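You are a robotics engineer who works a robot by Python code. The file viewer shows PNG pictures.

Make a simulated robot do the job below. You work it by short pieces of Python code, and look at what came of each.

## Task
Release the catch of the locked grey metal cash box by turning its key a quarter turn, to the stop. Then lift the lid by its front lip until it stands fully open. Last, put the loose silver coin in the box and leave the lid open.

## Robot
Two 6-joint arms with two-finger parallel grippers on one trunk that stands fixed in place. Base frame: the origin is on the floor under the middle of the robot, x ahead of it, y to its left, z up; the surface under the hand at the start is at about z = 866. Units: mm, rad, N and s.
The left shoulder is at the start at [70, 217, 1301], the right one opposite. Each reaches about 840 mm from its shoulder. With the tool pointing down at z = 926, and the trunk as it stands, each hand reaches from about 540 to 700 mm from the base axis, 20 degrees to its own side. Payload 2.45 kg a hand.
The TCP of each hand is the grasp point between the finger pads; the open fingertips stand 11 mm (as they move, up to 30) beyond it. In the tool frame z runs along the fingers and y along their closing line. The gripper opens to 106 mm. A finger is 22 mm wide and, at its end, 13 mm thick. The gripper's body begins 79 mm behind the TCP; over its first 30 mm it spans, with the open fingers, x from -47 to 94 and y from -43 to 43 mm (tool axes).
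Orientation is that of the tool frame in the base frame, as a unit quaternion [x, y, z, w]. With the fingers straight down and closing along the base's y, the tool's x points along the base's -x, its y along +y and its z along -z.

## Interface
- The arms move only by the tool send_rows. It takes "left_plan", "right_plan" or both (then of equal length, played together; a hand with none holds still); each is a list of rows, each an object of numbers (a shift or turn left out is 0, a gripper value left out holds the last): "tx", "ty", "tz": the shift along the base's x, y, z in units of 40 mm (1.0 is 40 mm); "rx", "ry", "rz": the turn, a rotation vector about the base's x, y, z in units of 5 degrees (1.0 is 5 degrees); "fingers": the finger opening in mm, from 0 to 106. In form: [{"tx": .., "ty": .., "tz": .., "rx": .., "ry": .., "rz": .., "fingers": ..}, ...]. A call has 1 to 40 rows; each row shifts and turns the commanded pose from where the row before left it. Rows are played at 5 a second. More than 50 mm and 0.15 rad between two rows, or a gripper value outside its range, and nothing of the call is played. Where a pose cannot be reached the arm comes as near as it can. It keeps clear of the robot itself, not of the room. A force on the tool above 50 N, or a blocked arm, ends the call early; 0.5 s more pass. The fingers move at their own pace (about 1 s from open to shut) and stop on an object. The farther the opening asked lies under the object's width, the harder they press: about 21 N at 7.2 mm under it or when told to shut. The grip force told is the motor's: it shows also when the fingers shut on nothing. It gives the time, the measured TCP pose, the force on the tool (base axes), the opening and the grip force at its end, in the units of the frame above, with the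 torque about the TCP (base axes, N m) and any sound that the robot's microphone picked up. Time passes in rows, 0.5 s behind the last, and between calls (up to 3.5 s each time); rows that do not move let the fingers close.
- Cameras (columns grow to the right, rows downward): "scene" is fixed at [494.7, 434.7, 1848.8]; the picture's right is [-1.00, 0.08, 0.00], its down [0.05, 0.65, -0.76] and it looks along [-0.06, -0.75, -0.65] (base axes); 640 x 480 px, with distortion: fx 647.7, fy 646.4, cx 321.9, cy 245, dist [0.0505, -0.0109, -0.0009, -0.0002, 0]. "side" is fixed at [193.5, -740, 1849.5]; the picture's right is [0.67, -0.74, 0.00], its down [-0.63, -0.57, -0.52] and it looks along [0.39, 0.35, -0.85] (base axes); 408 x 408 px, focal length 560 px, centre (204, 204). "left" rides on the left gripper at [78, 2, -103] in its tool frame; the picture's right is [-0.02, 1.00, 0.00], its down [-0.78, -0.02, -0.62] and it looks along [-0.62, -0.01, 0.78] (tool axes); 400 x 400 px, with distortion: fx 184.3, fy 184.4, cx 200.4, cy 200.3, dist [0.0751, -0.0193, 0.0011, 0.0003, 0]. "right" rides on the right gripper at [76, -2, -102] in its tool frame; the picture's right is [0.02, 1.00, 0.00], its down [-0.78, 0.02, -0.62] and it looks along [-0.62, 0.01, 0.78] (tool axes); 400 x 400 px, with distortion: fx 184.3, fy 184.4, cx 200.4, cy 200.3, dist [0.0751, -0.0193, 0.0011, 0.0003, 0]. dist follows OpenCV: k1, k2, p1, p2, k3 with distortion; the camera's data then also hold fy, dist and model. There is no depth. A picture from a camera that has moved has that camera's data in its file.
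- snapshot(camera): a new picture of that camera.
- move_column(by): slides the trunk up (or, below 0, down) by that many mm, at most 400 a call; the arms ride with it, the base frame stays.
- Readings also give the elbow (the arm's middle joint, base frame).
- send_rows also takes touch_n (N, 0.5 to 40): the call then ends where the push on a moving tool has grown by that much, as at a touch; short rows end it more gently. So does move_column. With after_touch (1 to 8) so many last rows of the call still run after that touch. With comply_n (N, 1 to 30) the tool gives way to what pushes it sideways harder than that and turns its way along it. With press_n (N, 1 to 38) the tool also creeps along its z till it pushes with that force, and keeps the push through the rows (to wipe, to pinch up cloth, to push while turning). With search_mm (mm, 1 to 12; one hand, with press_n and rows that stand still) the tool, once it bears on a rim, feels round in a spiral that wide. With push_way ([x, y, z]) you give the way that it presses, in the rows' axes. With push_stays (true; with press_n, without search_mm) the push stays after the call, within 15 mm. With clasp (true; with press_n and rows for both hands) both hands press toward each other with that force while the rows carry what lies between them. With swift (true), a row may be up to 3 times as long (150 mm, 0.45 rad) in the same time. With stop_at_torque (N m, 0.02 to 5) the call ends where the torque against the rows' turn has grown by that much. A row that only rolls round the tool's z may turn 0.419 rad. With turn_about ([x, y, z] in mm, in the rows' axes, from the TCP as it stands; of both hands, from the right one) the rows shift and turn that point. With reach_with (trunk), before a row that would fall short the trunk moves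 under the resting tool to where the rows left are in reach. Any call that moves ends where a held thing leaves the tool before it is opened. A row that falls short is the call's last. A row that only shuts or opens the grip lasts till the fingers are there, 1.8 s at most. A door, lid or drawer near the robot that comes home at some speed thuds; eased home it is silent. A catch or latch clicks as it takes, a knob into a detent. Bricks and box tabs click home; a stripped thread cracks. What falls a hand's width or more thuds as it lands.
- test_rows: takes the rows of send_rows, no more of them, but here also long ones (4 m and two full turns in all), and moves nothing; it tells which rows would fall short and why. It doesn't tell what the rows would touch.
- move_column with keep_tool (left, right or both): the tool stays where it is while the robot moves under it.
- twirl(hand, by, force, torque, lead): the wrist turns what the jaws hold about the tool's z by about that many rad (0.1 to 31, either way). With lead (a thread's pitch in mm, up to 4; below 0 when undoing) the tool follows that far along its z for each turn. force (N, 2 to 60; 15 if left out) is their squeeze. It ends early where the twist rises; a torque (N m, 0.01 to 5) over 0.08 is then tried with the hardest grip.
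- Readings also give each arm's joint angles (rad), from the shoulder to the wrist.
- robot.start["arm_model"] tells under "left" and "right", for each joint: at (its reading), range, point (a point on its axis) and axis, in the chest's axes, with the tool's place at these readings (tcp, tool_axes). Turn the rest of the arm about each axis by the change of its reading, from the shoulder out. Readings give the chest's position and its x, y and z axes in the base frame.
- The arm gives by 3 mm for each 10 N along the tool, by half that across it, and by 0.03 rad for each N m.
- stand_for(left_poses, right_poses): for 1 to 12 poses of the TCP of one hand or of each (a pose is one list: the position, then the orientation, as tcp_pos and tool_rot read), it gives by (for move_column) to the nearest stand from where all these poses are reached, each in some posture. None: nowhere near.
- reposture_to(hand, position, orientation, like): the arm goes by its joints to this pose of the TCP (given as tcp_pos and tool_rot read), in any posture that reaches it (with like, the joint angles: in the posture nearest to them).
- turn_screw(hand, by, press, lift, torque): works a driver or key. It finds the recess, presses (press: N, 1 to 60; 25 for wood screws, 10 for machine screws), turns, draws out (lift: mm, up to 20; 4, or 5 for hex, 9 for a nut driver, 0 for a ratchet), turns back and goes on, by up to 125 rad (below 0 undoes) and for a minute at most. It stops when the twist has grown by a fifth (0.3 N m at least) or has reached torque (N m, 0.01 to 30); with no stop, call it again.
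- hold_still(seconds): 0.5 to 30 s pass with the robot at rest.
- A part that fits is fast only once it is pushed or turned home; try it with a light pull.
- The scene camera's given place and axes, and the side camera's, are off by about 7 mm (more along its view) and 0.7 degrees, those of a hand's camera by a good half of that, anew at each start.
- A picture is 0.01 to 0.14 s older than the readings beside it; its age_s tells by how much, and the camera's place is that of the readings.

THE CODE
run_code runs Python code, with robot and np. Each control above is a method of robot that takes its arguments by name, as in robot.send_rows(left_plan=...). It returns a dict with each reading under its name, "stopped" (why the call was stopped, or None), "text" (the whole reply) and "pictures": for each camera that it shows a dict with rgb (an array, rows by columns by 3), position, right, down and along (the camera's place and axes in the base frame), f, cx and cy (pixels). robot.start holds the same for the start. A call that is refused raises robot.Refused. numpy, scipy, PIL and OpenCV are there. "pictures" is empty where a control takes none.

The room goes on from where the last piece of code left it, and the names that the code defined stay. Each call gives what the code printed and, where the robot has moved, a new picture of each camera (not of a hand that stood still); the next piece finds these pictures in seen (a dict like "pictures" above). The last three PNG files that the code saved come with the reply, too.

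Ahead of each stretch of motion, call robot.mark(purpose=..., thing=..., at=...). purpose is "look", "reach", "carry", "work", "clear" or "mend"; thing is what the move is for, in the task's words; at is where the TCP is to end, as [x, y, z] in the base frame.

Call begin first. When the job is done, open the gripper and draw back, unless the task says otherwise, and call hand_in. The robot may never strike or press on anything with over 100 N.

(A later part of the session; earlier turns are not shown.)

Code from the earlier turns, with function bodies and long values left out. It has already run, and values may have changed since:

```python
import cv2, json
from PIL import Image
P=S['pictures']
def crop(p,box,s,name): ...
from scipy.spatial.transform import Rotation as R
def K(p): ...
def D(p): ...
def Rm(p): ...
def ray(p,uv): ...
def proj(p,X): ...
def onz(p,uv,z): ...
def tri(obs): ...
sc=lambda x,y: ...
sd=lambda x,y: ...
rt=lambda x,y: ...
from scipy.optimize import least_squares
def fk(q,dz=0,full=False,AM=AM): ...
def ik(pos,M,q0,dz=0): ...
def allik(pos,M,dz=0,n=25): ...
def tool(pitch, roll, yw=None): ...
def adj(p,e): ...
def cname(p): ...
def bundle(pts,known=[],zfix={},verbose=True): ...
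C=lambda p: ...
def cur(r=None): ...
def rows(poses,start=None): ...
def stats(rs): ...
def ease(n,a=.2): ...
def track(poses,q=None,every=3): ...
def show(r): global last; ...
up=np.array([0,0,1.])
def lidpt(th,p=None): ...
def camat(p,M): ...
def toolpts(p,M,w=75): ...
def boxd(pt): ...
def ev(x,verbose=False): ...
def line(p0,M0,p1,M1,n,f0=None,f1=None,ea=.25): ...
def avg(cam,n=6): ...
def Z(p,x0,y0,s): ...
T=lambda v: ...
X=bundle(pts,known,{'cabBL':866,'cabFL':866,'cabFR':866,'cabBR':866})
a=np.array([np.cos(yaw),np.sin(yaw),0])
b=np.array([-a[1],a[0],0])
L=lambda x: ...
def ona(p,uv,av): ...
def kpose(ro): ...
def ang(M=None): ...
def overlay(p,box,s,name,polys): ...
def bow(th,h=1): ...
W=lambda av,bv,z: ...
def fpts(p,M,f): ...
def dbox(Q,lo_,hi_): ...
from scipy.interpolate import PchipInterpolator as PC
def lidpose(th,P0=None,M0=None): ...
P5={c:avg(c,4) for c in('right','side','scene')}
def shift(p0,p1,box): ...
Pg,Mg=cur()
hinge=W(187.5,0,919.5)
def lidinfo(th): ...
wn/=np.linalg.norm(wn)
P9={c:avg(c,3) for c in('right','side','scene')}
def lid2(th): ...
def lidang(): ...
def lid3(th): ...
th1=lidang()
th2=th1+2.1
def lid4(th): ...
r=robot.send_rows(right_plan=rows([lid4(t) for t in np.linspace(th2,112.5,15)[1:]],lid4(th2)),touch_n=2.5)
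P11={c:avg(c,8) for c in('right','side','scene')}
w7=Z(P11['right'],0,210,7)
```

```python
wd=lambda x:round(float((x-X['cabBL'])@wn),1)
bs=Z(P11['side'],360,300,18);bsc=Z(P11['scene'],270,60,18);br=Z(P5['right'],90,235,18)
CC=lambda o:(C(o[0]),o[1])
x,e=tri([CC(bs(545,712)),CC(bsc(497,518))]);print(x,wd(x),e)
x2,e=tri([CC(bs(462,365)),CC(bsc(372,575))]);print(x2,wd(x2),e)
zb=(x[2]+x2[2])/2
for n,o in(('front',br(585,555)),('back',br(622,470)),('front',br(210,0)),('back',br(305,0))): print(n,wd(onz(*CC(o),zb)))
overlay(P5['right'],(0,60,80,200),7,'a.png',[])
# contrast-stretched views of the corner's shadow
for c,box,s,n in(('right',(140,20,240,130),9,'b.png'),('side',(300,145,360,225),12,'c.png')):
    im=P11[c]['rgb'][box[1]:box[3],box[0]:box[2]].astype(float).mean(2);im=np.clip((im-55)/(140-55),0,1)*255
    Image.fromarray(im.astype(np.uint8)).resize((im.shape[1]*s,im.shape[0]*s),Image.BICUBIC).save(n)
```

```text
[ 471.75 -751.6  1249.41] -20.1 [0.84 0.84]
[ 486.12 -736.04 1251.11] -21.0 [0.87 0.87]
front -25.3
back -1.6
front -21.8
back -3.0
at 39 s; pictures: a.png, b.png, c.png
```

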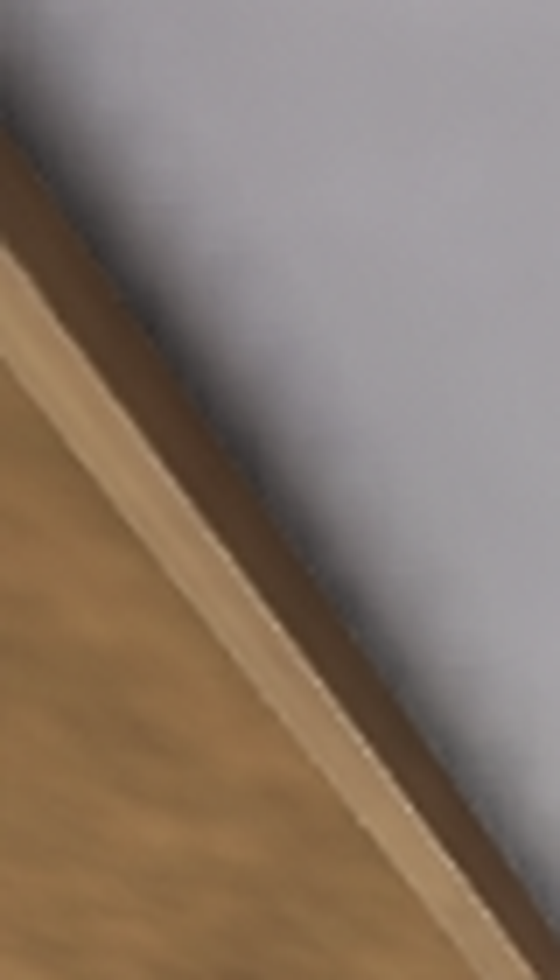

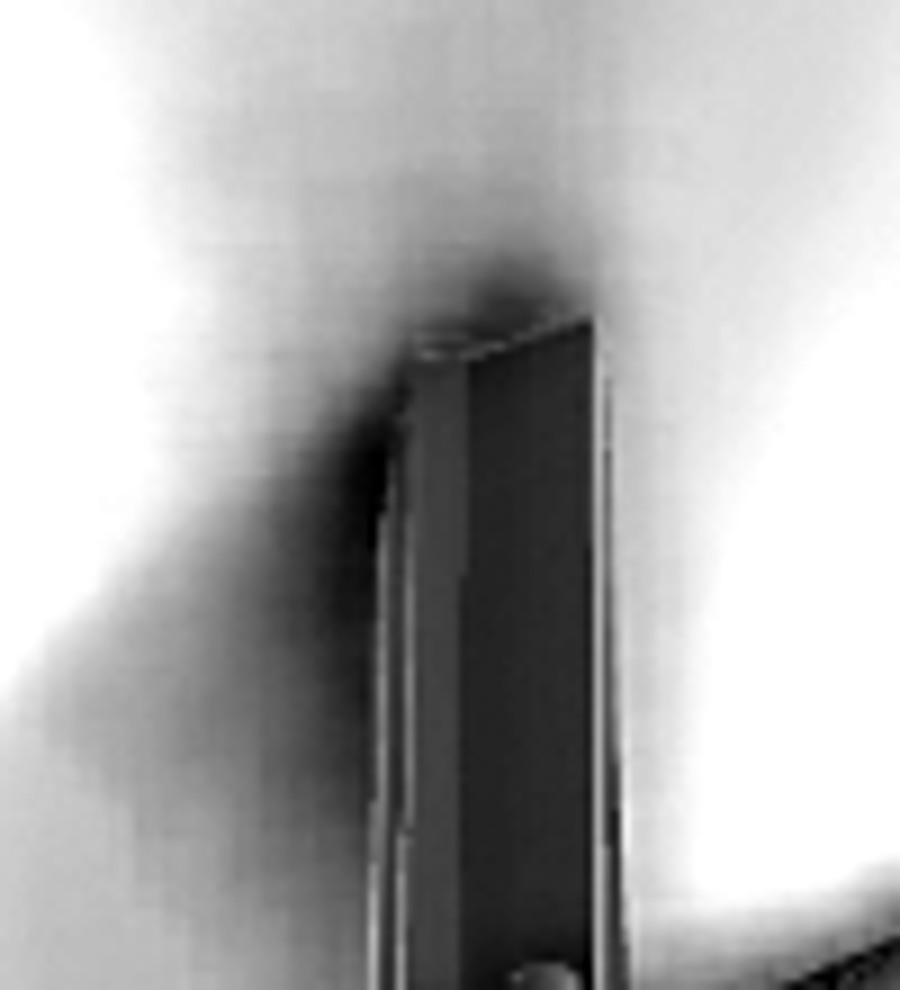

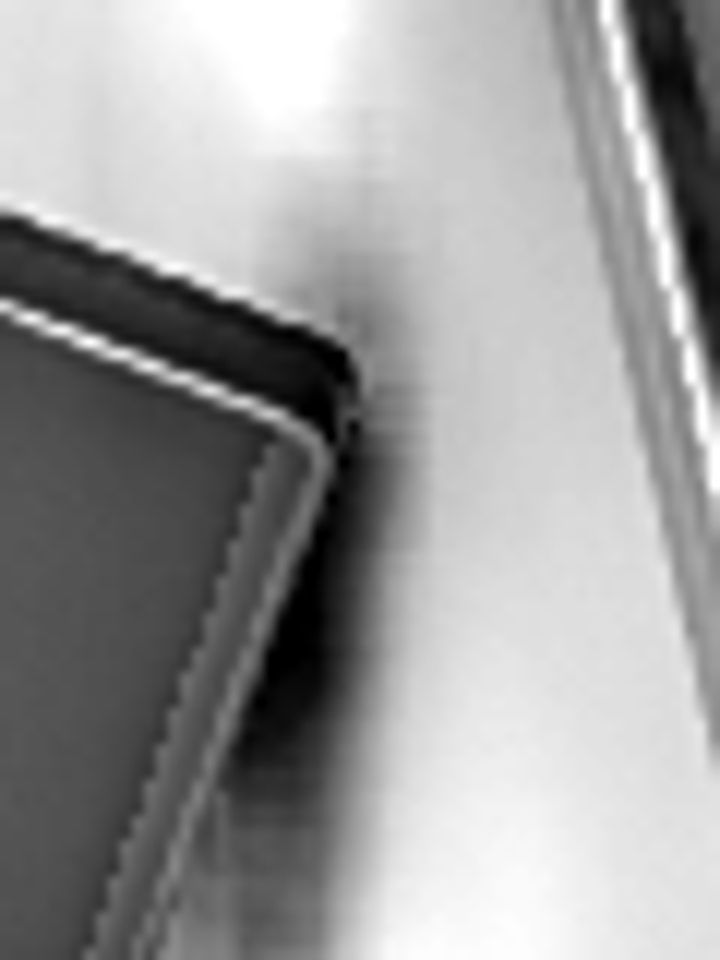

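```python
th3=lidang()
r=robot.send_rows(right_plan=rows([lid4(th3+t) for t in(.45,.9)],lid4(th3))+[{'tx':0}]*3);show(r)
print(lidang());lidinfo(lidang())
P12={c:avg(c,8) for c in('right','side','scene')}
def boxshift(Pa,Pb):
    for n,c,bx in(('scene BL','scene',(238,364,262,388)),('scene FL','scene',(312,338,334,368)),('scene FR','scene',(275,258,298,274)),('side FL','side',(140,255,165,285)),('side FR','side',(245,310,280,338)),('side key','side',(190,294,212,318)),('side BR','side',(285,240,308,262)),('side BL','side',(176,196,196,212)),('side lid TL','side',(190,122,212,145)),('side lid TR','side',(305,163,333,190))):
        try: print(n,shift(Pa[c],Pb[c],bx))
        except Exception as e: print(n,'?')
boxshift(P11,P12)
overlay(P12['right'],(150,130,250,230),10,'a.png',[]);overlay(P12['right'],(150,30,230,110),12,'b.png',[])
```

```text
{'stopped': None, 'clock': 40.4, 'right_tcp_pos': [681.4, -379.8, 1109.8], 'right_tool_rot': [0.737, -0.519, 0.281, 0.328], 'right_contact_force': [-3.4, -1.2, 2.2], 'right_mean force': [-2.28, -0.15, 1.49], 'right_torque': [-0.03, 0.11, -0.07], 'right_grip_width': 13.8, 'right_grasp_force': 1.4, 'right_joint angles': [1.068, -0.009, 0.0, 0.791, -0.899, -1.684, -2.098], 'right_elbow': [345.9, -215.0, 1183.2], "right joints allow a turn about the tool's z of": [5.061, -0.873], 'chest position': [2.4, 0.4, 1301.1]}
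right joints allow a turn about the tool's z of: [5.061, -0.873]
105.7491552227941
err rad,tan,b [ 1.9  -1.99 -0.88] rot [-0.25 -0.07 -4.78] F [ 1.14 -4.06 -0.29] T [-0.07  0.02  0.11]
scene BL [-0.06  0.03]
scene FL [-0.    0.01]
scene FR [0.01 0.02]
side FL [ 0.01 -0.06]
side FR [-0.02 -0.02]
side key [ 0.01 -0.03]
side BR [-0.02 -0.01]
side BL [-0.01 -0.06]
side lid TL [0.   0.02]
side lid TR [-0.   -0.01]
at 40 s; pictures: scene, side, a.png, b.png
```

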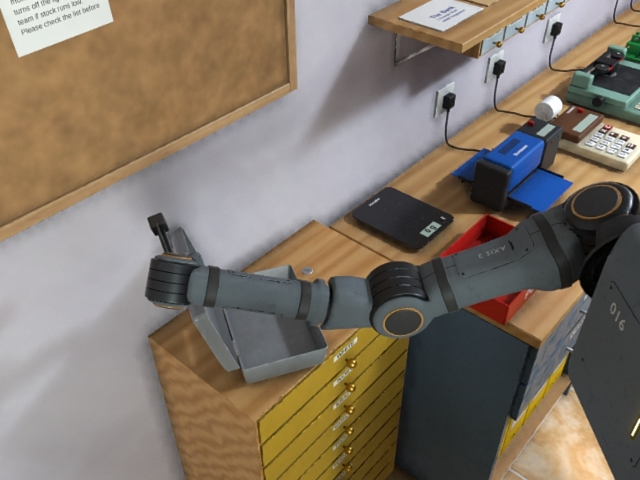

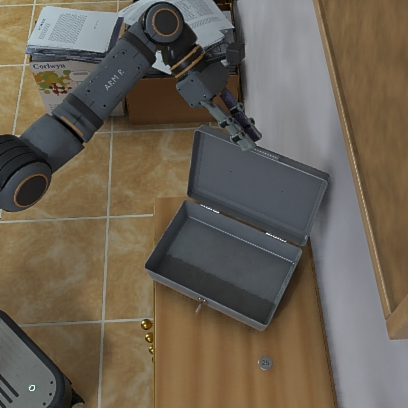

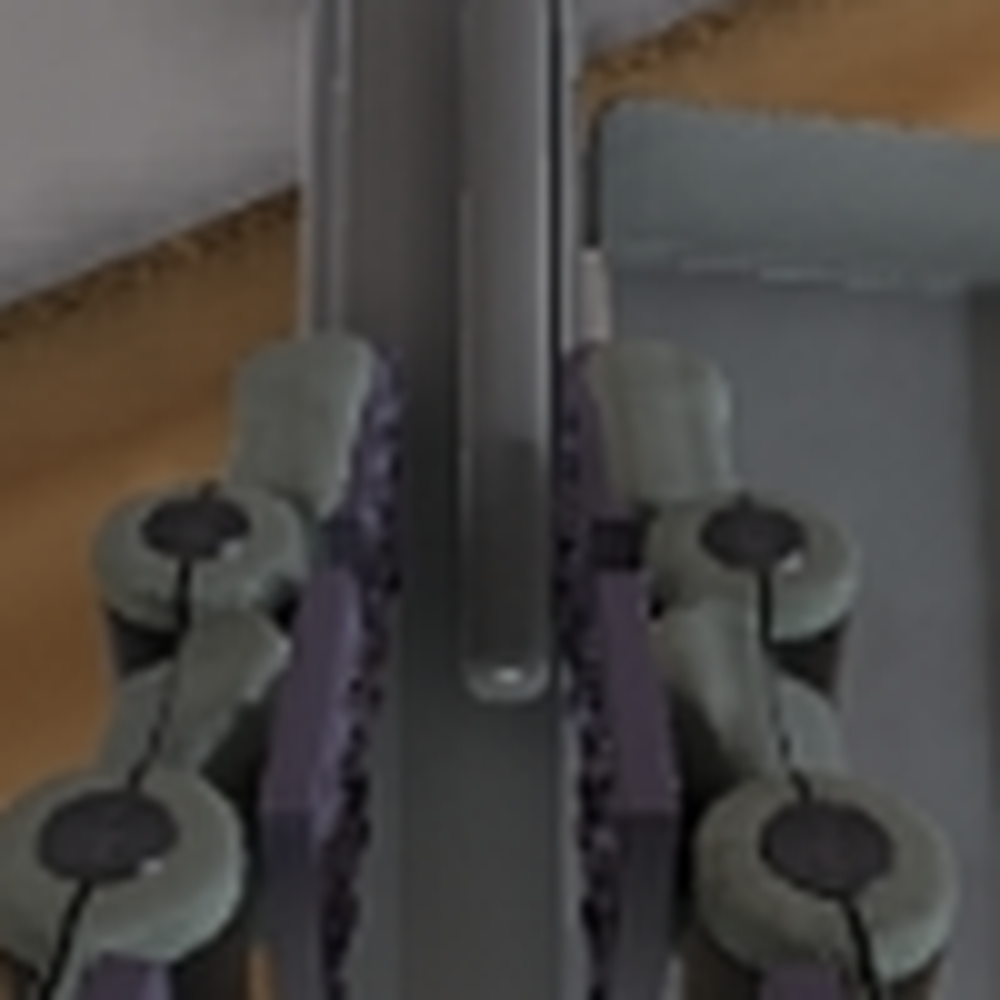

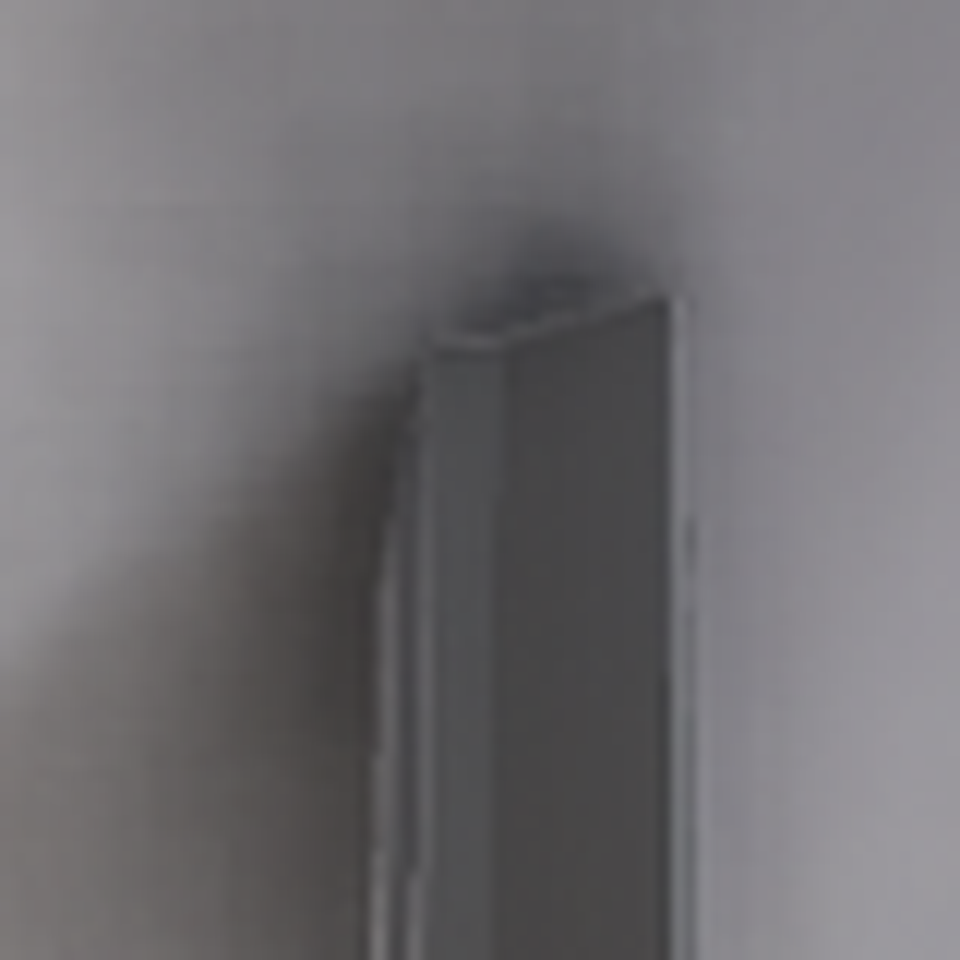

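```python
s4=Z(P11['side'],135,110,4)
for n,o in(('left rim',s4(120,492)),('left rim',s4(190,372)),('left rim',s4(46,614)),('right rim',s4(600,710)),('front rim',s4(400,812)),('back rim',s4(430,463))): print(n,L(onz(*CC(o),919.5)))
MC=tool(90,180)
p,M=cur();rad=R.from_rotvec(b*np.radians(105)).apply(-a);tan=R.from_rotvec(b*np.radians(105)).apply(up)
w=R.from_matrix(MC@M.T).as_rotvec();print(np.degrees(np.linalg.norm(w)))
tip0=p+30*M[:,2]
kn=np.array([[0,*tip0,0],[2.5,*(tip0+16*rad-3*tan+5*b),0.02],[6,*W(195,40,1106),.22],[12,*W(128,68,1020),.7],[17,*W(112,79,935),.98],[19,*W(112,80,904),1]])
sp=PC(kn[:,0],kn[:,1:]);path=[]
for t in 19*ease(21,.12):
    v=sp(t);m=R.from_rotvec(w*v[3]).as_matrix()@M;path.append((v[:3]-30*m[:,2],m,min(40,22+3*t)))
Ri=R.from_rotvec(-b*np.radians(105))
for pp,m,f in path:
    Q=fpts(hinge+Ri.apply(pp-hinge),Ri.as_matrix()@m,f)
    bd=np.array([L(hinge+Ri.apply(x-hinge)) for x in pp+np.array([[x,y,z] for x in(-47,25) for y in(-43,43) for z in(-79,-130)]+[[x,y,-217] for x in(-55,55) for y in(-55,55)])@m.T])
    print(round(dbox(Q,(12,-35,922),(22,35,930)),1),round(dbox(Q,(19,-122,919),(184,122,946)),1),round(dbox(bd,(12,-122,919),(184,122,946)),1),end=' | ')
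print();q=track(path);rs=rows(path);print(stats(rs),robot.test_rows(right_plan=rs)['text'])
```

```text
left rim [ 99.21 120.99 919.5 ]
left rim [172.4  123.33 919.5 ]
left rim [ 28.82 119.91 919.5 ]
right rim [ 100.51 -122.44  919.5 ]
front rim [ 17.26 -64.18 919.5 ]
back rim [179.71  -1.78 919.5 ]
104.83808294141832
5.2 4.5 48.8 | 7.6 10.3 53.7 | 13.5 17.6 61.3 | 16.0 19.7 65.1 | 11.3 18.2 66.6 | 8.7 15.0 68.9 | 11.0 15.2 73.2 | 20.5 19.1 74.9 | 31.8 28.1 70.6 | 36.9 31.3 61.2 | 46.6 40.8 49.6 | 56.4 49.6 39.3 | 64.9 56.0 34.4 | 76.7 61.2 36.3 | 91.7 65.4 44.0 | 108.1 67.0 51.2 | 123.6 66.8 55.8 | 136.6 64.7 55.9 | 148.3 64.7 53.8 | 155.2 64.5 52.0 | 157.4 63.9 51.2 | 
0 [ 1.09 -0.01  0.    0.75 -0.9  -1.67 -2.08] dq 0.04 e 0.0 tcp [ 681. -379. 1112.] wr [ 665. -211. 1248.] el [ 347. -214. 1191.]
3 [ 1.14 -0.02  0.    0.72 -0.89 -1.71 -2.05] dq 0.03 e 0.0 tcp [ 681. -374. 1126.] wr [ 669. -208. 1266.] el [ 352. -212. 1204.]
6 [ 1.06  0.02  0.    0.93 -0.79 -1.94 -1.86] dq 0.08 e 0.0 tcp [ 635. -371. 1128.] wr [ 650. -226. 1290.] el [ 344. -222. 1183.]
8 [ 1.04  0.06  0.    0.97 -0.66 -2.01 -1.61] dq 0.15 e 15.2 tcp [ 608. -371. 1115.] wr [ 644. -249. 1286.] el [ 340. -236. 1176.]
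9 [ 1.02  0.1   0.    0.95 -0.56 -2.01 -1.44] dq 0.17 e 27.8 tcp [ 595. -371. 1100.] wr [ 644. -265. 1274.] el [ 338. -245. 1173.]
10 [ 1.    0.13  0.    0.96 -0.44 -2.01 -1.27] dq 0.17 e 36.7 tcp [ 582. -372. 1083.] wr [ 641. -285. 1261.] el [ 333. -257. 1166.]
11 [ 0.93  0.18  0.    1.03 -0.31 -2.01 -1.12] dq 0.15 e 41.4 tcp [ 571. -373. 1065.] wr [ 628. -303. 1246.] el [ 321. -269. 1150.]
12 [ 0.84  0.23  0.    1.15 -0.17 -2.01 -0.97] dq 0.15 e 41.5 tcp [ 564. -373. 1048.] wr [ 608. -320. 1234.] el [ 304. -284. 1129.]
13 [ 0.74  0.29  0.    1.26  0.   -2.01 -0.81] dq 0.17 e 37.1 tcp [ 558. -374. 1032.] wr [ 585. -338. 1224.] el [ 284. -302. 1111.]
14 [ 0.66  0.35  0.    1.35  0.17 -2.01 -0.64] dq 0.17 e 27.8 tcp [ 552. -374. 1014.] wr [ 564. -354. 1215.] el [ 264. -320. 1099.]
15 [ 0.61  0.39  0.    1.39  0.28 -2.01 -0.51] dq 0.14 e 15.1 tcp [ 547. -374.  997.] wr [ 553. -364. 1205.] el [ 251. -331. 1093.]
16 [ 0.58  0.4   0.    1.4   0.33 -2.01 -0.41] dq 0.09 e 1.8 tcp [ 543. -374.  979.] wr [ 548. -368. 1195.] el [ 244. -334. 1089.]
18 [ 0.52  0.41  0.    1.38  0.37 -1.92 -0.35] dq 0.05 e 0.0 tcp [ 541. -374.  946.] wr [ 542. -373. 1163.] el [ 231. -336. 1080.]
20 [ 0.51  0.41  0.    1.36  0.37 -1.88 -0.35] dq 0.01 e 0.0 tcp [ 541. -373.  934.] wr [ 541. -373. 1151.] el [ 228. -335. 1078.]
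(np.float64(21.64340919671027), np.float64(0.1616799681750072)) right hand would fall short: row 9, 10, 11, 12, 13, 14, 15, 16, 17, 18, 19, 20, 21 (row 9: joint 5 at its end (1 is at the shoulder); short by 16.0 mm and 0.14 rad; another posture of the arm reaches the last pose; with reach_with the robot looks for a place from which the rows are in reach)
at 40 s; pictures: scene, side
```

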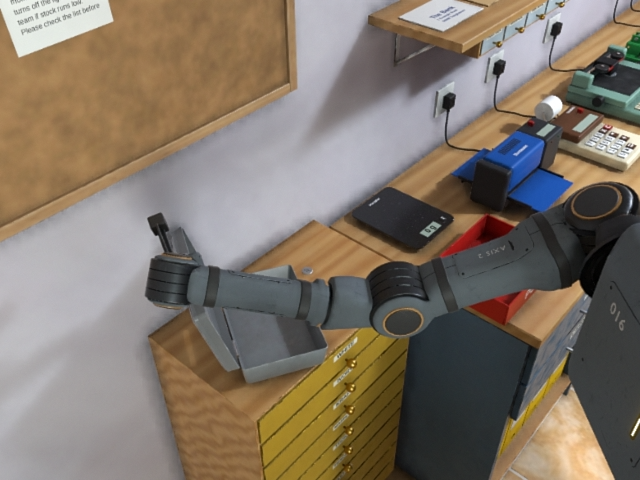

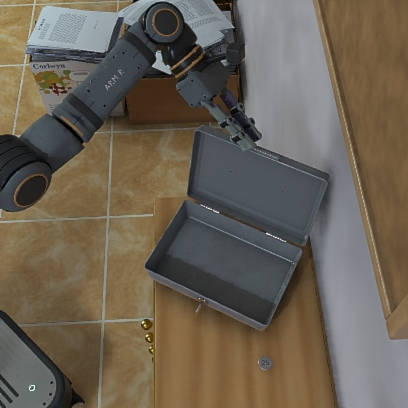

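```python
kn[2,3]+=4;sp=PC(kn[:,0],kn[:,1:]);lean=PC([0,2.5,10,19],[0,3,22,0]);path=[]
for t in 19*ease(23,.12):
    v=sp(t);m=R.from_rotvec(-b*np.radians(lean(t))).as_matrix()@R.from_rotvec(w*v[3]).as_matrix()@M;path.append((v[:3]-30*m[:,2],m,min(40,22+3*t)))
for pp,m,f in path:
    Q=fpts(hinge+Ri.apply(pp-hinge),Ri.as_matrix()@m,f)
    print(round(dbox(Q,(12,-35,922),(22,35,930)),1),round(dbox(Q,(19,-122,919),(184,122,946)),1),end=' | ')
print();rs=rows(path);t=robot.test_rows(right_plan=rs)['text'];print(stats(rs),t)
if 'every row' in t and stats(rs)[1]<.15:
    robot.mark(purpose='clear',thing='lid of the cash box',at=path[3][0].tolist())
    r=robot.send_rows(right_plan=[{'fingers':22}]);show(r)
    robot.mark(purpose='reach',thing='cash box',at=path[-1][0].tolist())
    r=robot.send_rows(right_plan=rows(path));show(r);print(L(cur()[0]),ang())
    P13={c:avg(c,6) for c in('right','side','scene')};boxshift(P12,P13)
```

```text
5.1 4.1 | 6.7 8.5 | 11.1 14.8 | 14.4 18.5 | 16.6 21.0 | 14.6 21.6 | 17.5 22.7 | 23.4 27.9 | 29.3 30.5 | 37.4 34.9 | 47.7 43.9 | 61.4 52.3 | 70.7 58.6 | 82.2 62.8 | 94.1 65.2 | 104.0 67.3 | 115.5 68.5 | 127.2 68.6 | 137.3 67.0 | 145.1 64.7 | 151.9 65.2 | 156.1 64.8 | 157.4 63.9 | 
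(np.float64(21.29014436377393), np.float64(0.16715670266264412)) right hand would fall short: row 10, 11, 12, 13, 14, 15, 16, 17, 18, 19, 20 (row 10: joint 5 at its end (1 is at the shoulder); short by 9.0 mm and 0.087 rad; another posture of the arm reaches the last pose; with reach_with the robot looks for a place from which the rows are in reach)
at 40 s; pictures: scene, side
```

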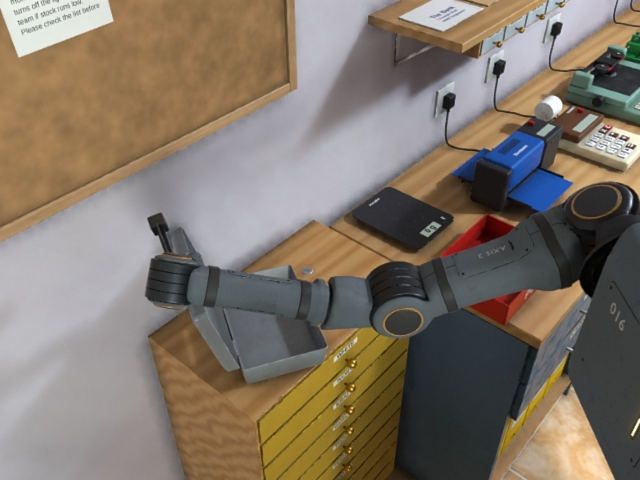

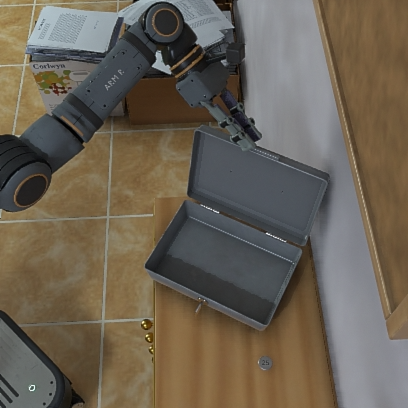

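```python
kn[:,4]=[0,.05,.22,.6,.93,1];sp=PC(kn[:,0],kn[:,1:]);lean=PC([0,2.5,9,14,19],[0,5,30,22,4]);path=[]
for t in 19*ease(24,.12):
    v=sp(t);m=R.from_rotvec(-b*np.radians(lean(t))).as_matrix()@R.from_rotvec(w*v[3]).as_matrix()@M;path.append((v[:3]-30*m[:,2],m,min(40,22+3*t)))
cl_=[]
for pp,m,f in path:
    Q=fpts(hinge+Ri.apply(pp-hinge),Ri.as_matrix()@m,f)
    cl_.append(min(dbox(Q,(12,-35,922),(22,35,930)),dbox(Q,(19,-122,919),(184,122,946))))
print(np.round(cl_));track(path,every=4);rs=rows(path);t=robot.test_rows(right_plan=rs)['text'];print(stats(rs),t)
if 'every row' in t and stats(rs)[1]<.15 and min(cl_[2:])>8:
    robot.mark(purpose='clear',thing='lid of the cash box',at=path[3][0].tolist())
    r=robot.send_rows(right_plan=[{'fingers':22}]);show(r)
    robot.mark(purpose='reach',thing='cash box',at=path[-1][0].tolist())
    r=robot.send_rows(right_plan=rows(path));show(r);print(L(cur()[0]),ang())
    P13={c:avg(c,6) for c in('right','side','scene')};boxshift(P12,P13)
```

```text
[ 4.  6. 10. 13. 16. 17. 18. 26. 32. 36. 41. 49. 55. 59. 62. 64. 65. 66.
 66. 65. 63. 65. 66. 66.]
0 [ 1.09 -0.01  0.    0.75 -0.9  -1.67 -2.08] dq 0.04 e 0.0 tcp [ 681. -380. 1111.] wr [ 665. -211. 1248.] el [ 347. -214. 1190.]
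4 [ 1.07  0.    0.    0.88 -0.82 -1.73 -1.96] dq 0.07 e 0.0 tcp [ 677. -375. 1129.] wr [ 655. -218. 1277.] el [ 344. -217. 1185.]
8 [ 0.79  0.11  0.    1.5  -0.51 -1.93 -1.63] dq 0.12 e 0.0 tcp [ 613. -373. 1131.] wr [ 562. -255. 1306.] el [ 300. -249. 1115.]
12 [ 0.55  0.33  0.    1.76 -0.02 -1.99 -1.08] dq 0.14 e 0.0 tcp [ 564. -373. 1077.] wr [ 501. -303. 1272.] el [ 242. -313. 1077.]
16 [ 0.43  0.49  0.    1.72  0.38 -1.9  -0.6 ] dq 0.12 e 0.0 tcp [ 542. -374. 1015.] wr [ 492. -348. 1225.] el [ 205. -357. 1075.]
20 [ 0.4   0.5   0.    1.56  0.51 -1.81 -0.33] dq 0.06 e 0.0 tcp [ 537. -374.  955.] wr [ 506. -377. 1170.] el [ 198. -360. 1073.]
23 [ 0.45  0.45  0.    1.44  0.45 -1.83 -0.31] dq 0.01 e 0.0 tcp [ 539. -374.  934.] wr [ 525. -378. 1150.] el [ 212. -346. 1073.]
(np.float64(19.989981015316857), np.float64(0.1482338189236356)) every row is in reach
{'stopped': None, 'clock': 41.3, 'right_tcp_pos': [681.6, -378.7, 1107.9], 'right_tool_rot': [0.74, -0.516, 0.28, 0.327], 'right_contact_force': [-0.7, -0.6, -0.1], 'right_mean force': [-1.19, 0.14, 0.79], 'right_torque': [0.0, 0.02, 0.01], 'right_grip_width': 21.6, 'right_grasp_force': 0.0, 'right_joint angles': [1.063, -0.009, 0.0, 0.801, -0.899, -1.681, -2.108], 'right_elbow': [344.1, -214.8, 1181.4], "right joints allow a turn about the tool's z of": [5.061, -0.873], 'chest position': [3.6, 0.3, 1300.6]}
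right joints allow a turn about the tool's z of: [5.061, -0.873]
{'stopped': None, 'clock': 46.6, 'right_tcp_pos': [539.6, -376.2, 934.9], 'right_tool_rot': [-0.127, 0.991, 0.005, 0.034], 'right_contact_force': [0.2, -0.5, 0.3], 'right_torque': [-0.01, 0.02, -0.01], 'right_grip_width': 39.6, 'right_grasp_force': 0.0, 'right_joint angles': [0.438, 0.461, 0.0, 1.454, 0.464, -1.834, -0.302], 'right_elbow': [210.1, -346.7, 1071.2], "right joints allow a turn about the tool's z of": [3.316, -2.618], 'chest position': [4.6, -0.9, 1300.5]}
right joints allow a turn about the tool's z of: [3.316, -2.618]
[109.68  77.66 934.9 ] [   0.87   86.06 -178.94]
scene BL [-0.13  0.28]
scene FL [0.07 0.13]
scene FR [-2.93  3.93]
side FL [-0.07 -0.06]
side FR [0.02 0.02]
side key [0.05 0.06]
side BR [-0.    0.01]
side BL [  6.76 -10.29]
side lid TL [-0.11 -0.24]
side lid TR [-0.2  -0.09]
at 47 s; pictures: scene, right, side
```

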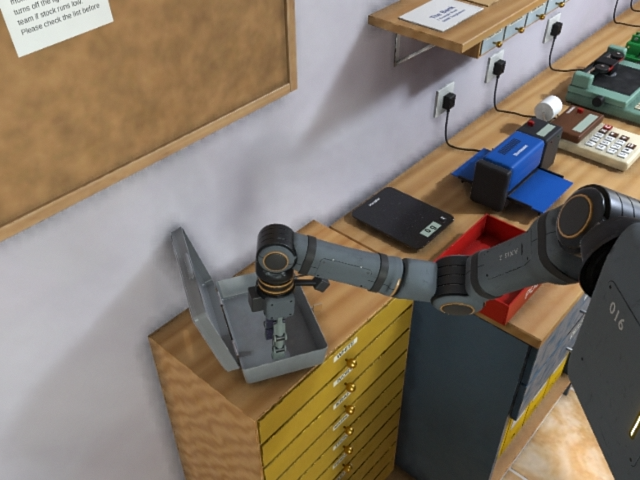

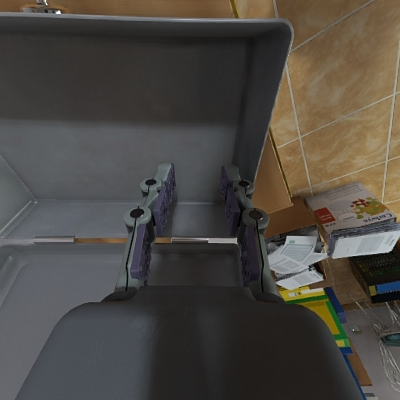

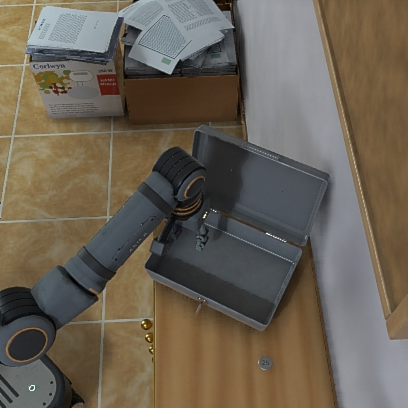

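```python
p,M=cur();tg=p+27*b
robot.mark(purpose='work',thing='cash box',at=tg.tolist())
r=robot.send_rows(right_plan=rows([(p+(tg-p)*s,M) for s in ease(8,.2)]),touch_n=22);show(r);print(L(cur()[0]),ang())
P14={c:avg(c,6) for c in('right','side','scene')}
overlay(P13['scene'],(150,210,350,410),5,'a.png',[]);overlay(P14['scene'],(150,210,350,410),5,'b.png',[]);overlay(P14['side'],(125,105,355,335),4,'c.png',[])
```

```text
{'stopped': None, 'clock': 48.6, 'right_tcp_pos': [532.9, -349.2, 935.3], 'right_tool_rot': [-0.128, 0.991, 0.005, 0.035], 'right_contact_force': [-1.3, -2.1, 0.1], 'right_torque': [-0.04, 0.01, 0.04], 'right_grip_width': 40.5, 'right_grasp_force': 0.1, 'right_joint angles': [0.407, 0.412, 0.0, 1.531, 0.424, -1.869, -0.265], 'right_elbow': [205.8, -334.5, 1059.7], "right joints allow a turn about the tool's z of": [3.142, -2.618], 'chest position': [4.5, -1.1, 1300.5]}
right joints allow a turn about the tool's z of: [3.142, -2.618]
[110.1  105.48 935.3 ] [   0.69   85.95 -179.23]
at 49 s; pictures: scene, right, side, a.png, b.png, c.png
```

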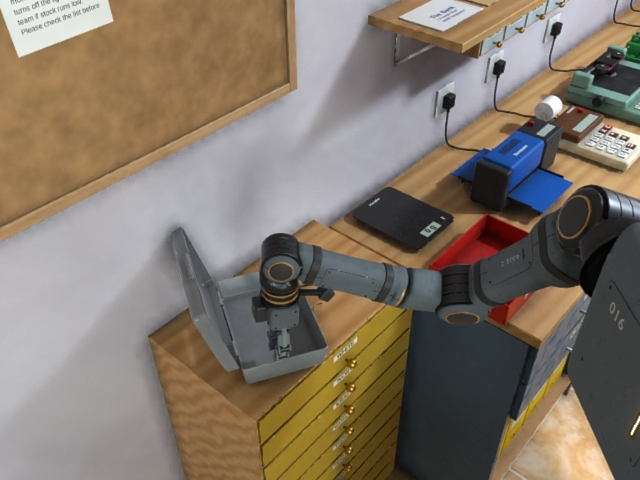

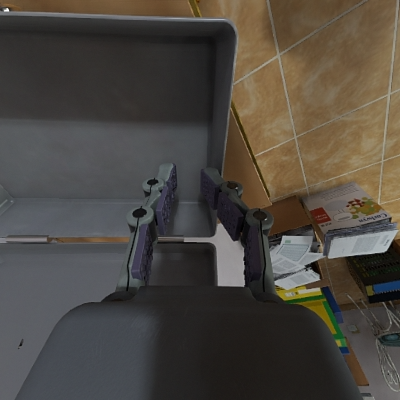

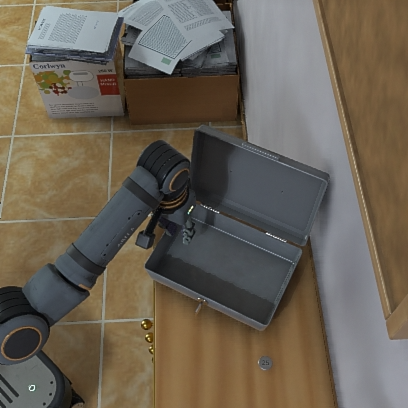

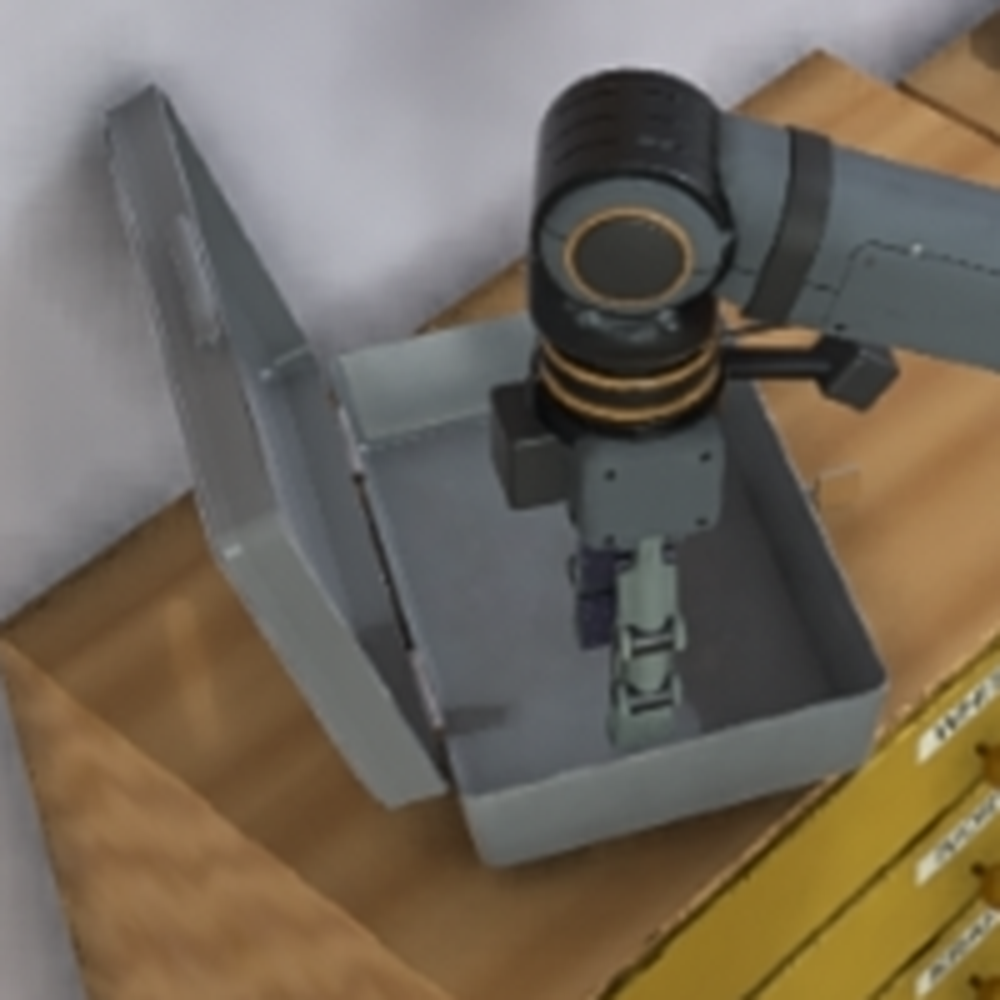

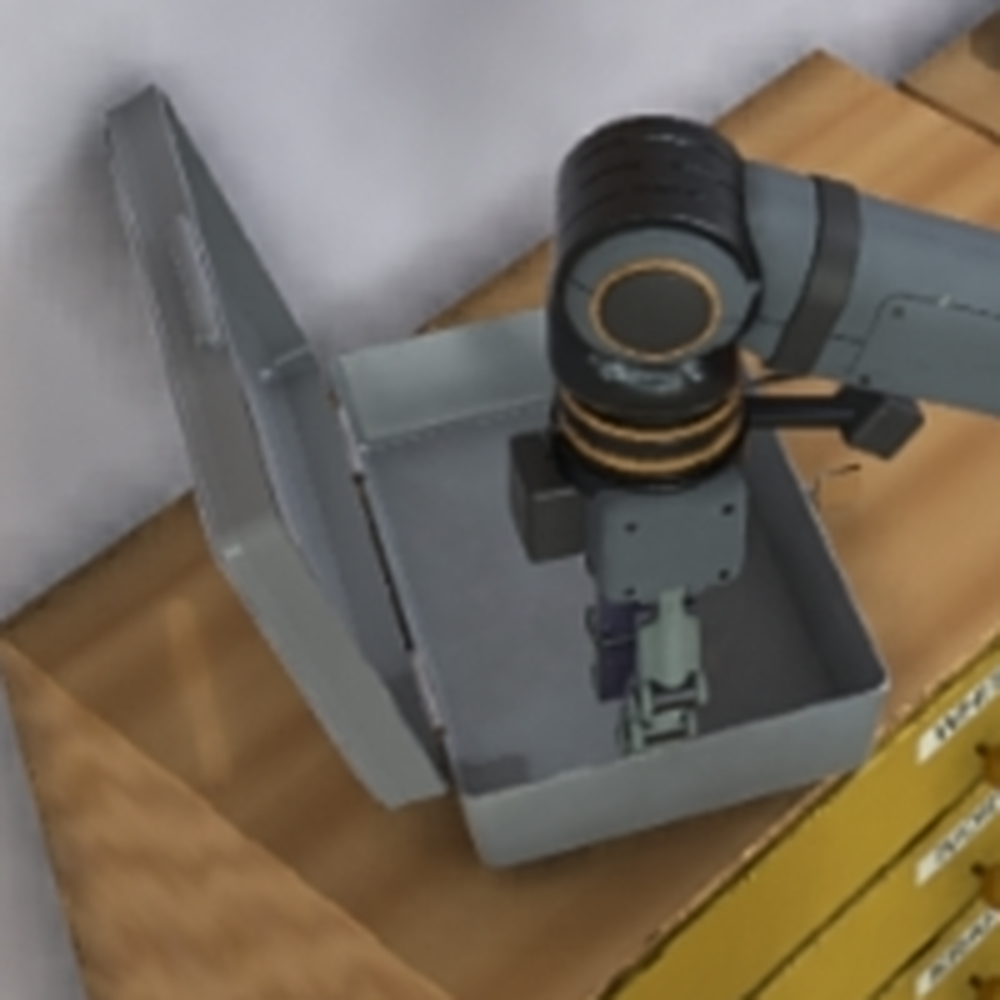

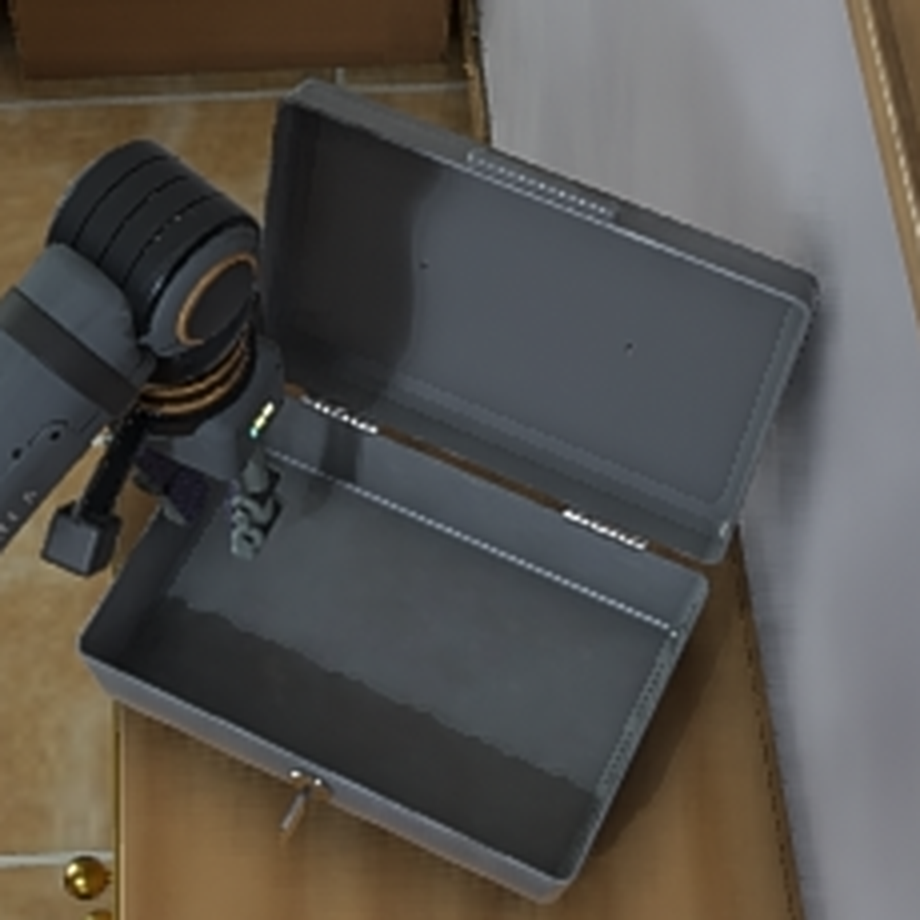

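```python
p,M=cur();tg=p+20*b
robot.mark(purpose='work',thing='cash box',at=tg.tolist())
r=robot.send_rows(right_plan=[{'fingers':0}]+rows([(p+(tg-p)*s,M) for s in ease(6,.2)]),touch_n=22);show(r);print(L(cur()[0]),ang())
P14={c:avg(c,6) for c in('right','side','scene')}
overlay(P14['scene'],(150,210,350,410),5,'b.png',[]);overlay(P14['side'],(125,105,355,335),4,'c.png',[])
```

```text
{'stopped': None, 'clock': 51.0, 'right_tcp_pos': [528.9, -332.0, 936.0], 'right_tool_rot': [-0.125, 0.991, 0.001, 0.036], 'right_contact_force': [2.2, -8.0, 5.4], 'right_torque': [-0.1, -0.04, 0.0], 'right_grip_width': 0.0, 'right_grasp_force': 15.4, 'right_joint angles': [0.387, 0.372, 0.0, 1.583, 0.382, -1.894, -0.244], 'right_elbow': [203.7, -324.9, 1055.8], "right joints allow a turn about the tool's z of": [3.142, -2.618], 'chest position': [3.0, -1.2, 1300.8]}
right joints allow a turn about the tool's z of: [3.142, -2.618]
[110.62 123.13 936.  ] [ -6.02  85.87 174.4 ]
at 51 s; pictures: scene, right, side, b.png, c.png
```

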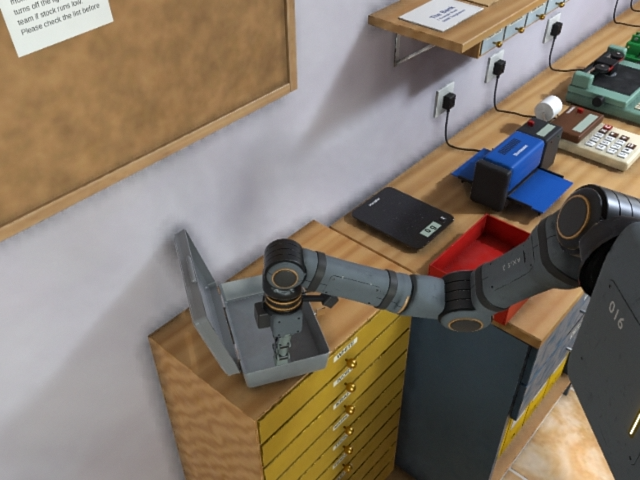

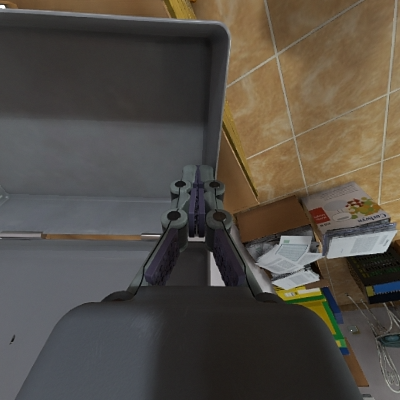

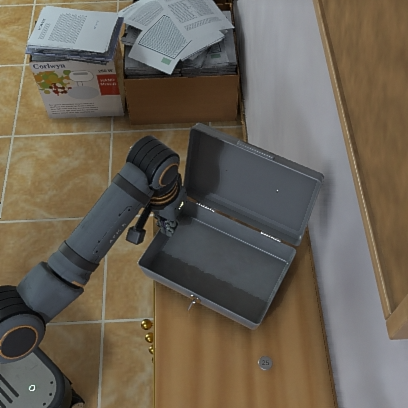

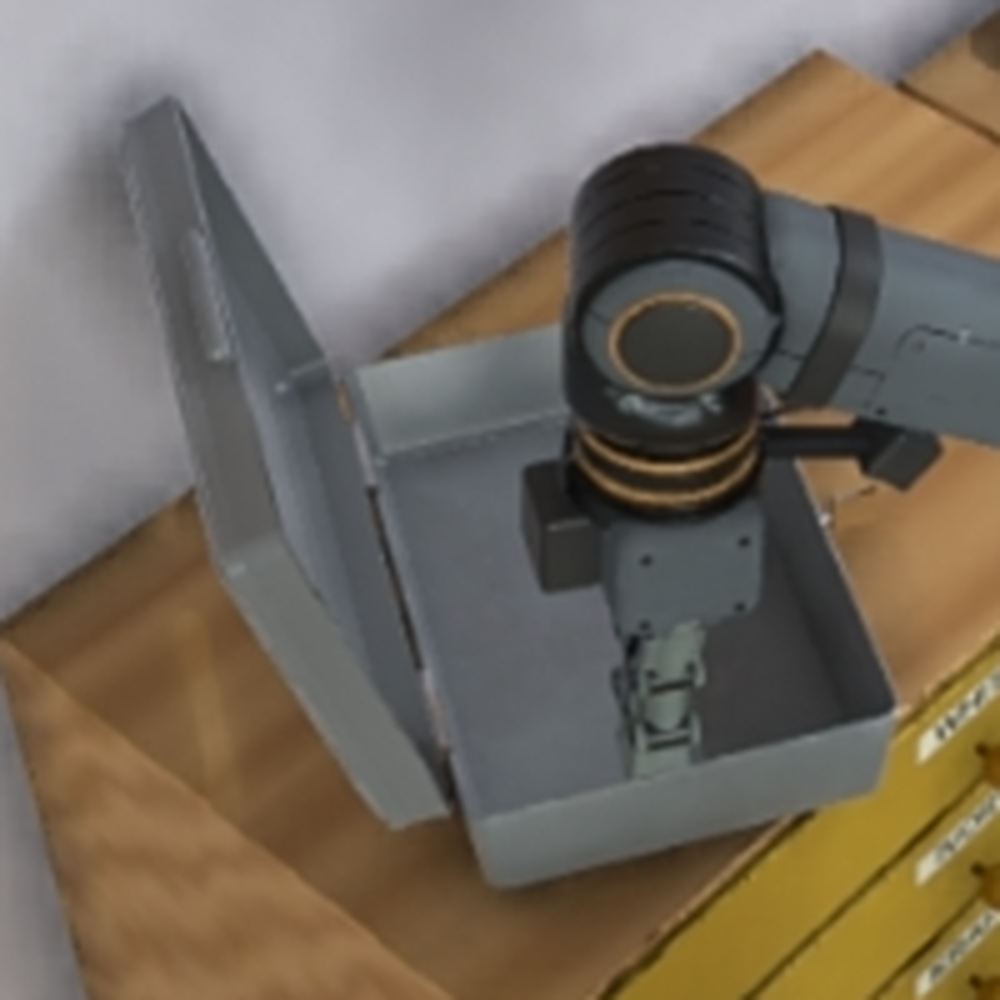

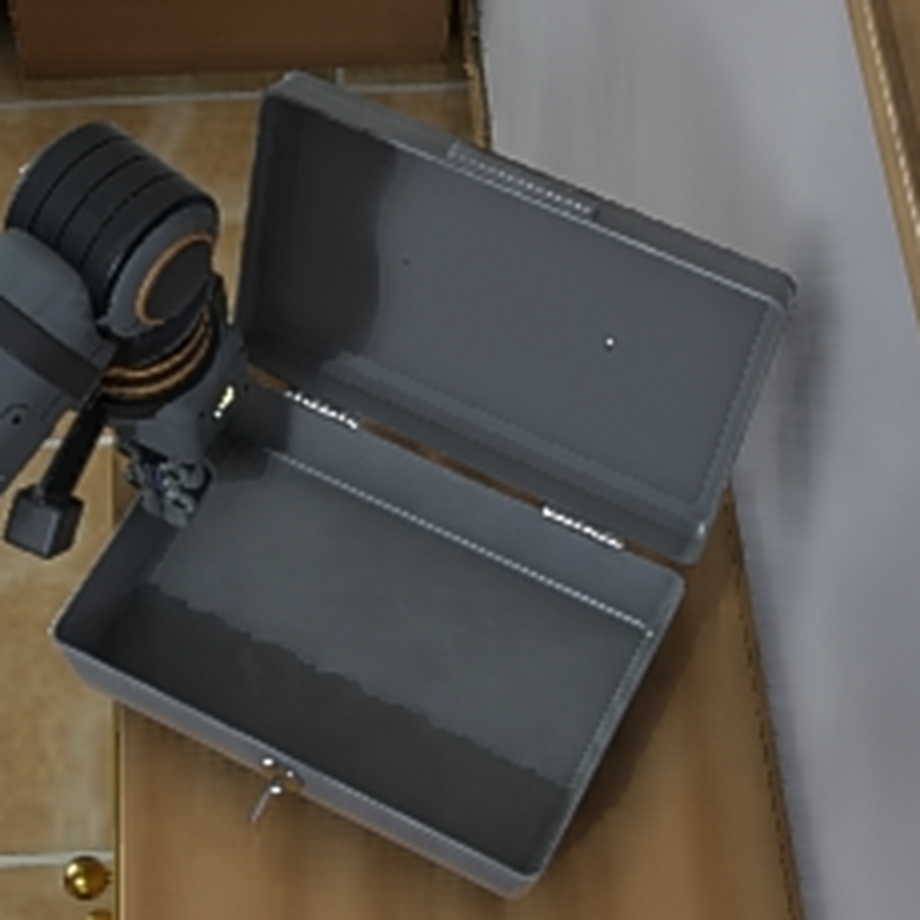

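```python
def shift2(p0,p1,box,init):
    g=lambda p:cv2.cvtColor(p['rgb'],cv2.COLOR_RGB2GRAY).astype(np.float32)
    w=np.array([[1,0,box[0]+init[0]],[0,1,box[1]+init[1]]],np.float32)
    cc,w=cv2.findTransformECC(g(p0)[box[1]:box[3],box[0]:box[2]],g(p1),w,cv2.MOTION_TRANSLATION,(3,200,1e-6),None,1);return w[:,2]-box[:2],cc
feats=[('side',W(19,121,919.5),0),('side',W(19,-122,919.5),0),('side',W(181,-122,919.5),0),('side',W(19,121,919.5),1),('side',W(19,-122,919.5),1),('side',W(14,-30,926),1),
('scene',W(19,121,919.5),0),('scene',W(181,121,900),0),('scene',W(181,-122,919.5),0),('scene',W(21,121,935),1),('scene',W(21,-122,930),1)]
def mdl(pt,onlid,x):
    if onlid: pt=lidpose(105+x[3],pt,Mg)[0]
    c=W(100,0,900);return c+R.from_rotvec([0,0,np.radians(x[2])]).apply(pt-c)+x[0]*a+x[1]*b
def fitbox(Pa,Pb,x0=(-2,12,-1,0)):
    ob=[]
    for c,pt,ol in feats:
        u0=proj(C(Pa[c]),mdl(pt,ol,[0,0,0,0]))[0];u1=proj(C(Pa[c]),mdl(pt,ol,x0))[0];k=np.round(u0).astype(int)
        try: d,cc=shift2(Pa[c],Pb[c],(k[0]-7,k[1]-7,k[0]+8,k[1]+8),u1-u0)
        except Exception: continue
        if cc>.9: ob.append((c,pt,ol,u0+d))
    s=least_squares(lambda x:np.concatenate([proj(C(Pa[c]),mdl(pt,ol,x))[0]-u for c,pt,ol,u in ob]),x0,loss='soft_l1',f_scale=.3);print(len(ob),'da,db,yaw,dlid',s.x,np.abs(s.fun).max());return s.x
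bx=fitbox(P13,P14)
```

```text
8 da,db,yaw,dlid [-2.04 11.72 -1.05 -0.05] 0.42174854190292876
at 51 s; pictures: none, as the robot has not moved
```

```python
p,M=cur();tip0=p+30*M[:,2];coin=X['coin'].copy();cL=L(coin)
w=R.from_matrix(MC@M.T).as_rotvec()
kn=np.array([[0,*tip0,0,0],[2,*W(108,104,934),.1,4],[6.5,*W(45,-20,952),.6,36],[11,*W(cL[0]+1,cL[1]+10,926),1,42],[13.5,*W(cL[0],cL[1],884),1,42]])
sp=PC(kn[:,0],kn[:,1:]);path=[]
for t in 13.5*ease(18,.2):
    v=sp(t);m=R.from_rotvec(w*v[3]).as_matrix()@M;path.append((v[:3]-30*m[:,2],m,None if t<1.8 else 42))
cl_=[]
for pp,m,f in path:
    Q=fpts(pp,m,f or 0);cl_.append([round(min(dbox(Q,(14,-112,866),(19,135,920)),dbox(Q,(14,-112,866),(181,-108,920)),dbox(Q,(-12,10,866),(19,17,910)))),round(dbox(Q,(17,132,866),(181,134,920)))])
print(cl_);rs=rows(path);t=robot.test_rows(right_plan=rs)['text'];print(stats(rs),t)
if 'every row' in t and stats(rs)[0]<50 and min(c[0] for c in cl_)>12:
    robot.mark(purpose='reach',thing='silver coin',at=[float(coin[0]),float(coin[1]),897.5])
    r=robot.send_rows(right_plan=rs);show(r);print(L(cur()[0]),cur()[1])
    P15={c:avg(c,6) for c in('right','side','scene')}
    circ=lambda c,rr,z:[np.array([c[0]+rr*np.cos(t),c[1]+rr*np.sin(t),z]) for t in np.linspace(0,2*np.pi,40)]
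    overlay(P15['right'],(150,120,250,220),10,'a.png',[(circ(coin,13,869.9),(255,0,0))]);overlay(P15['scene'],(280,225,350,295),14,'b.png',[])
    fitbox(P13,P15)
```

```text
[[80, 1], [82, 0], [81, 6], [79, 14], [73, 24], [63, 46], [51, 74], [40, 103], [33, 129], [29, 156], [25, 183], [22, 207], [25, 224], [26, 230], [27, 233], [25, 235], [24, 235], [24, 235]]
(np.float64(34.54572885597885), np.float64(0.00852431508862812)) every row is in reach
{'stopped': None, 'clock': 55.7, 'right_tcp_pos': [468.1, -621.8, 912.5], 'right_tool_rot': [-0.127, 0.992, 0.003, 0.0], 'right_contact_force': [-0.5, -0.5, 0.4], 'right_torque': [-0.05, -0.02, 0.03], 'right_grip_width': 41.5, 'right_grasp_force': 0.1, 'right_joint angles': [0.548, 0.857, 0.0, 0.836, 0.705, -1.583, -0.787], 'right_elbow': [197.7, -443.5, 1150.8], "right joints allow a turn about the tool's z of": [3.665, -2.094], 'chest position': [3.0, -0.7, 1300.8]}
right joints allow a turn about the tool's z of: [3.665, -2.094]
[ -22.19 -141.53  912.5 ] [[-0.97 -0.25 -0.  ]
 [-0.25  0.97  0.01]
 [-0.    0.01 -1.  ]]
5 da,db,yaw,dlid [-2.53 13.33 -1.4  -0.03] 0.22490319162983496
at 56 s; pictures: scene, right, side, a.png, b.png
```

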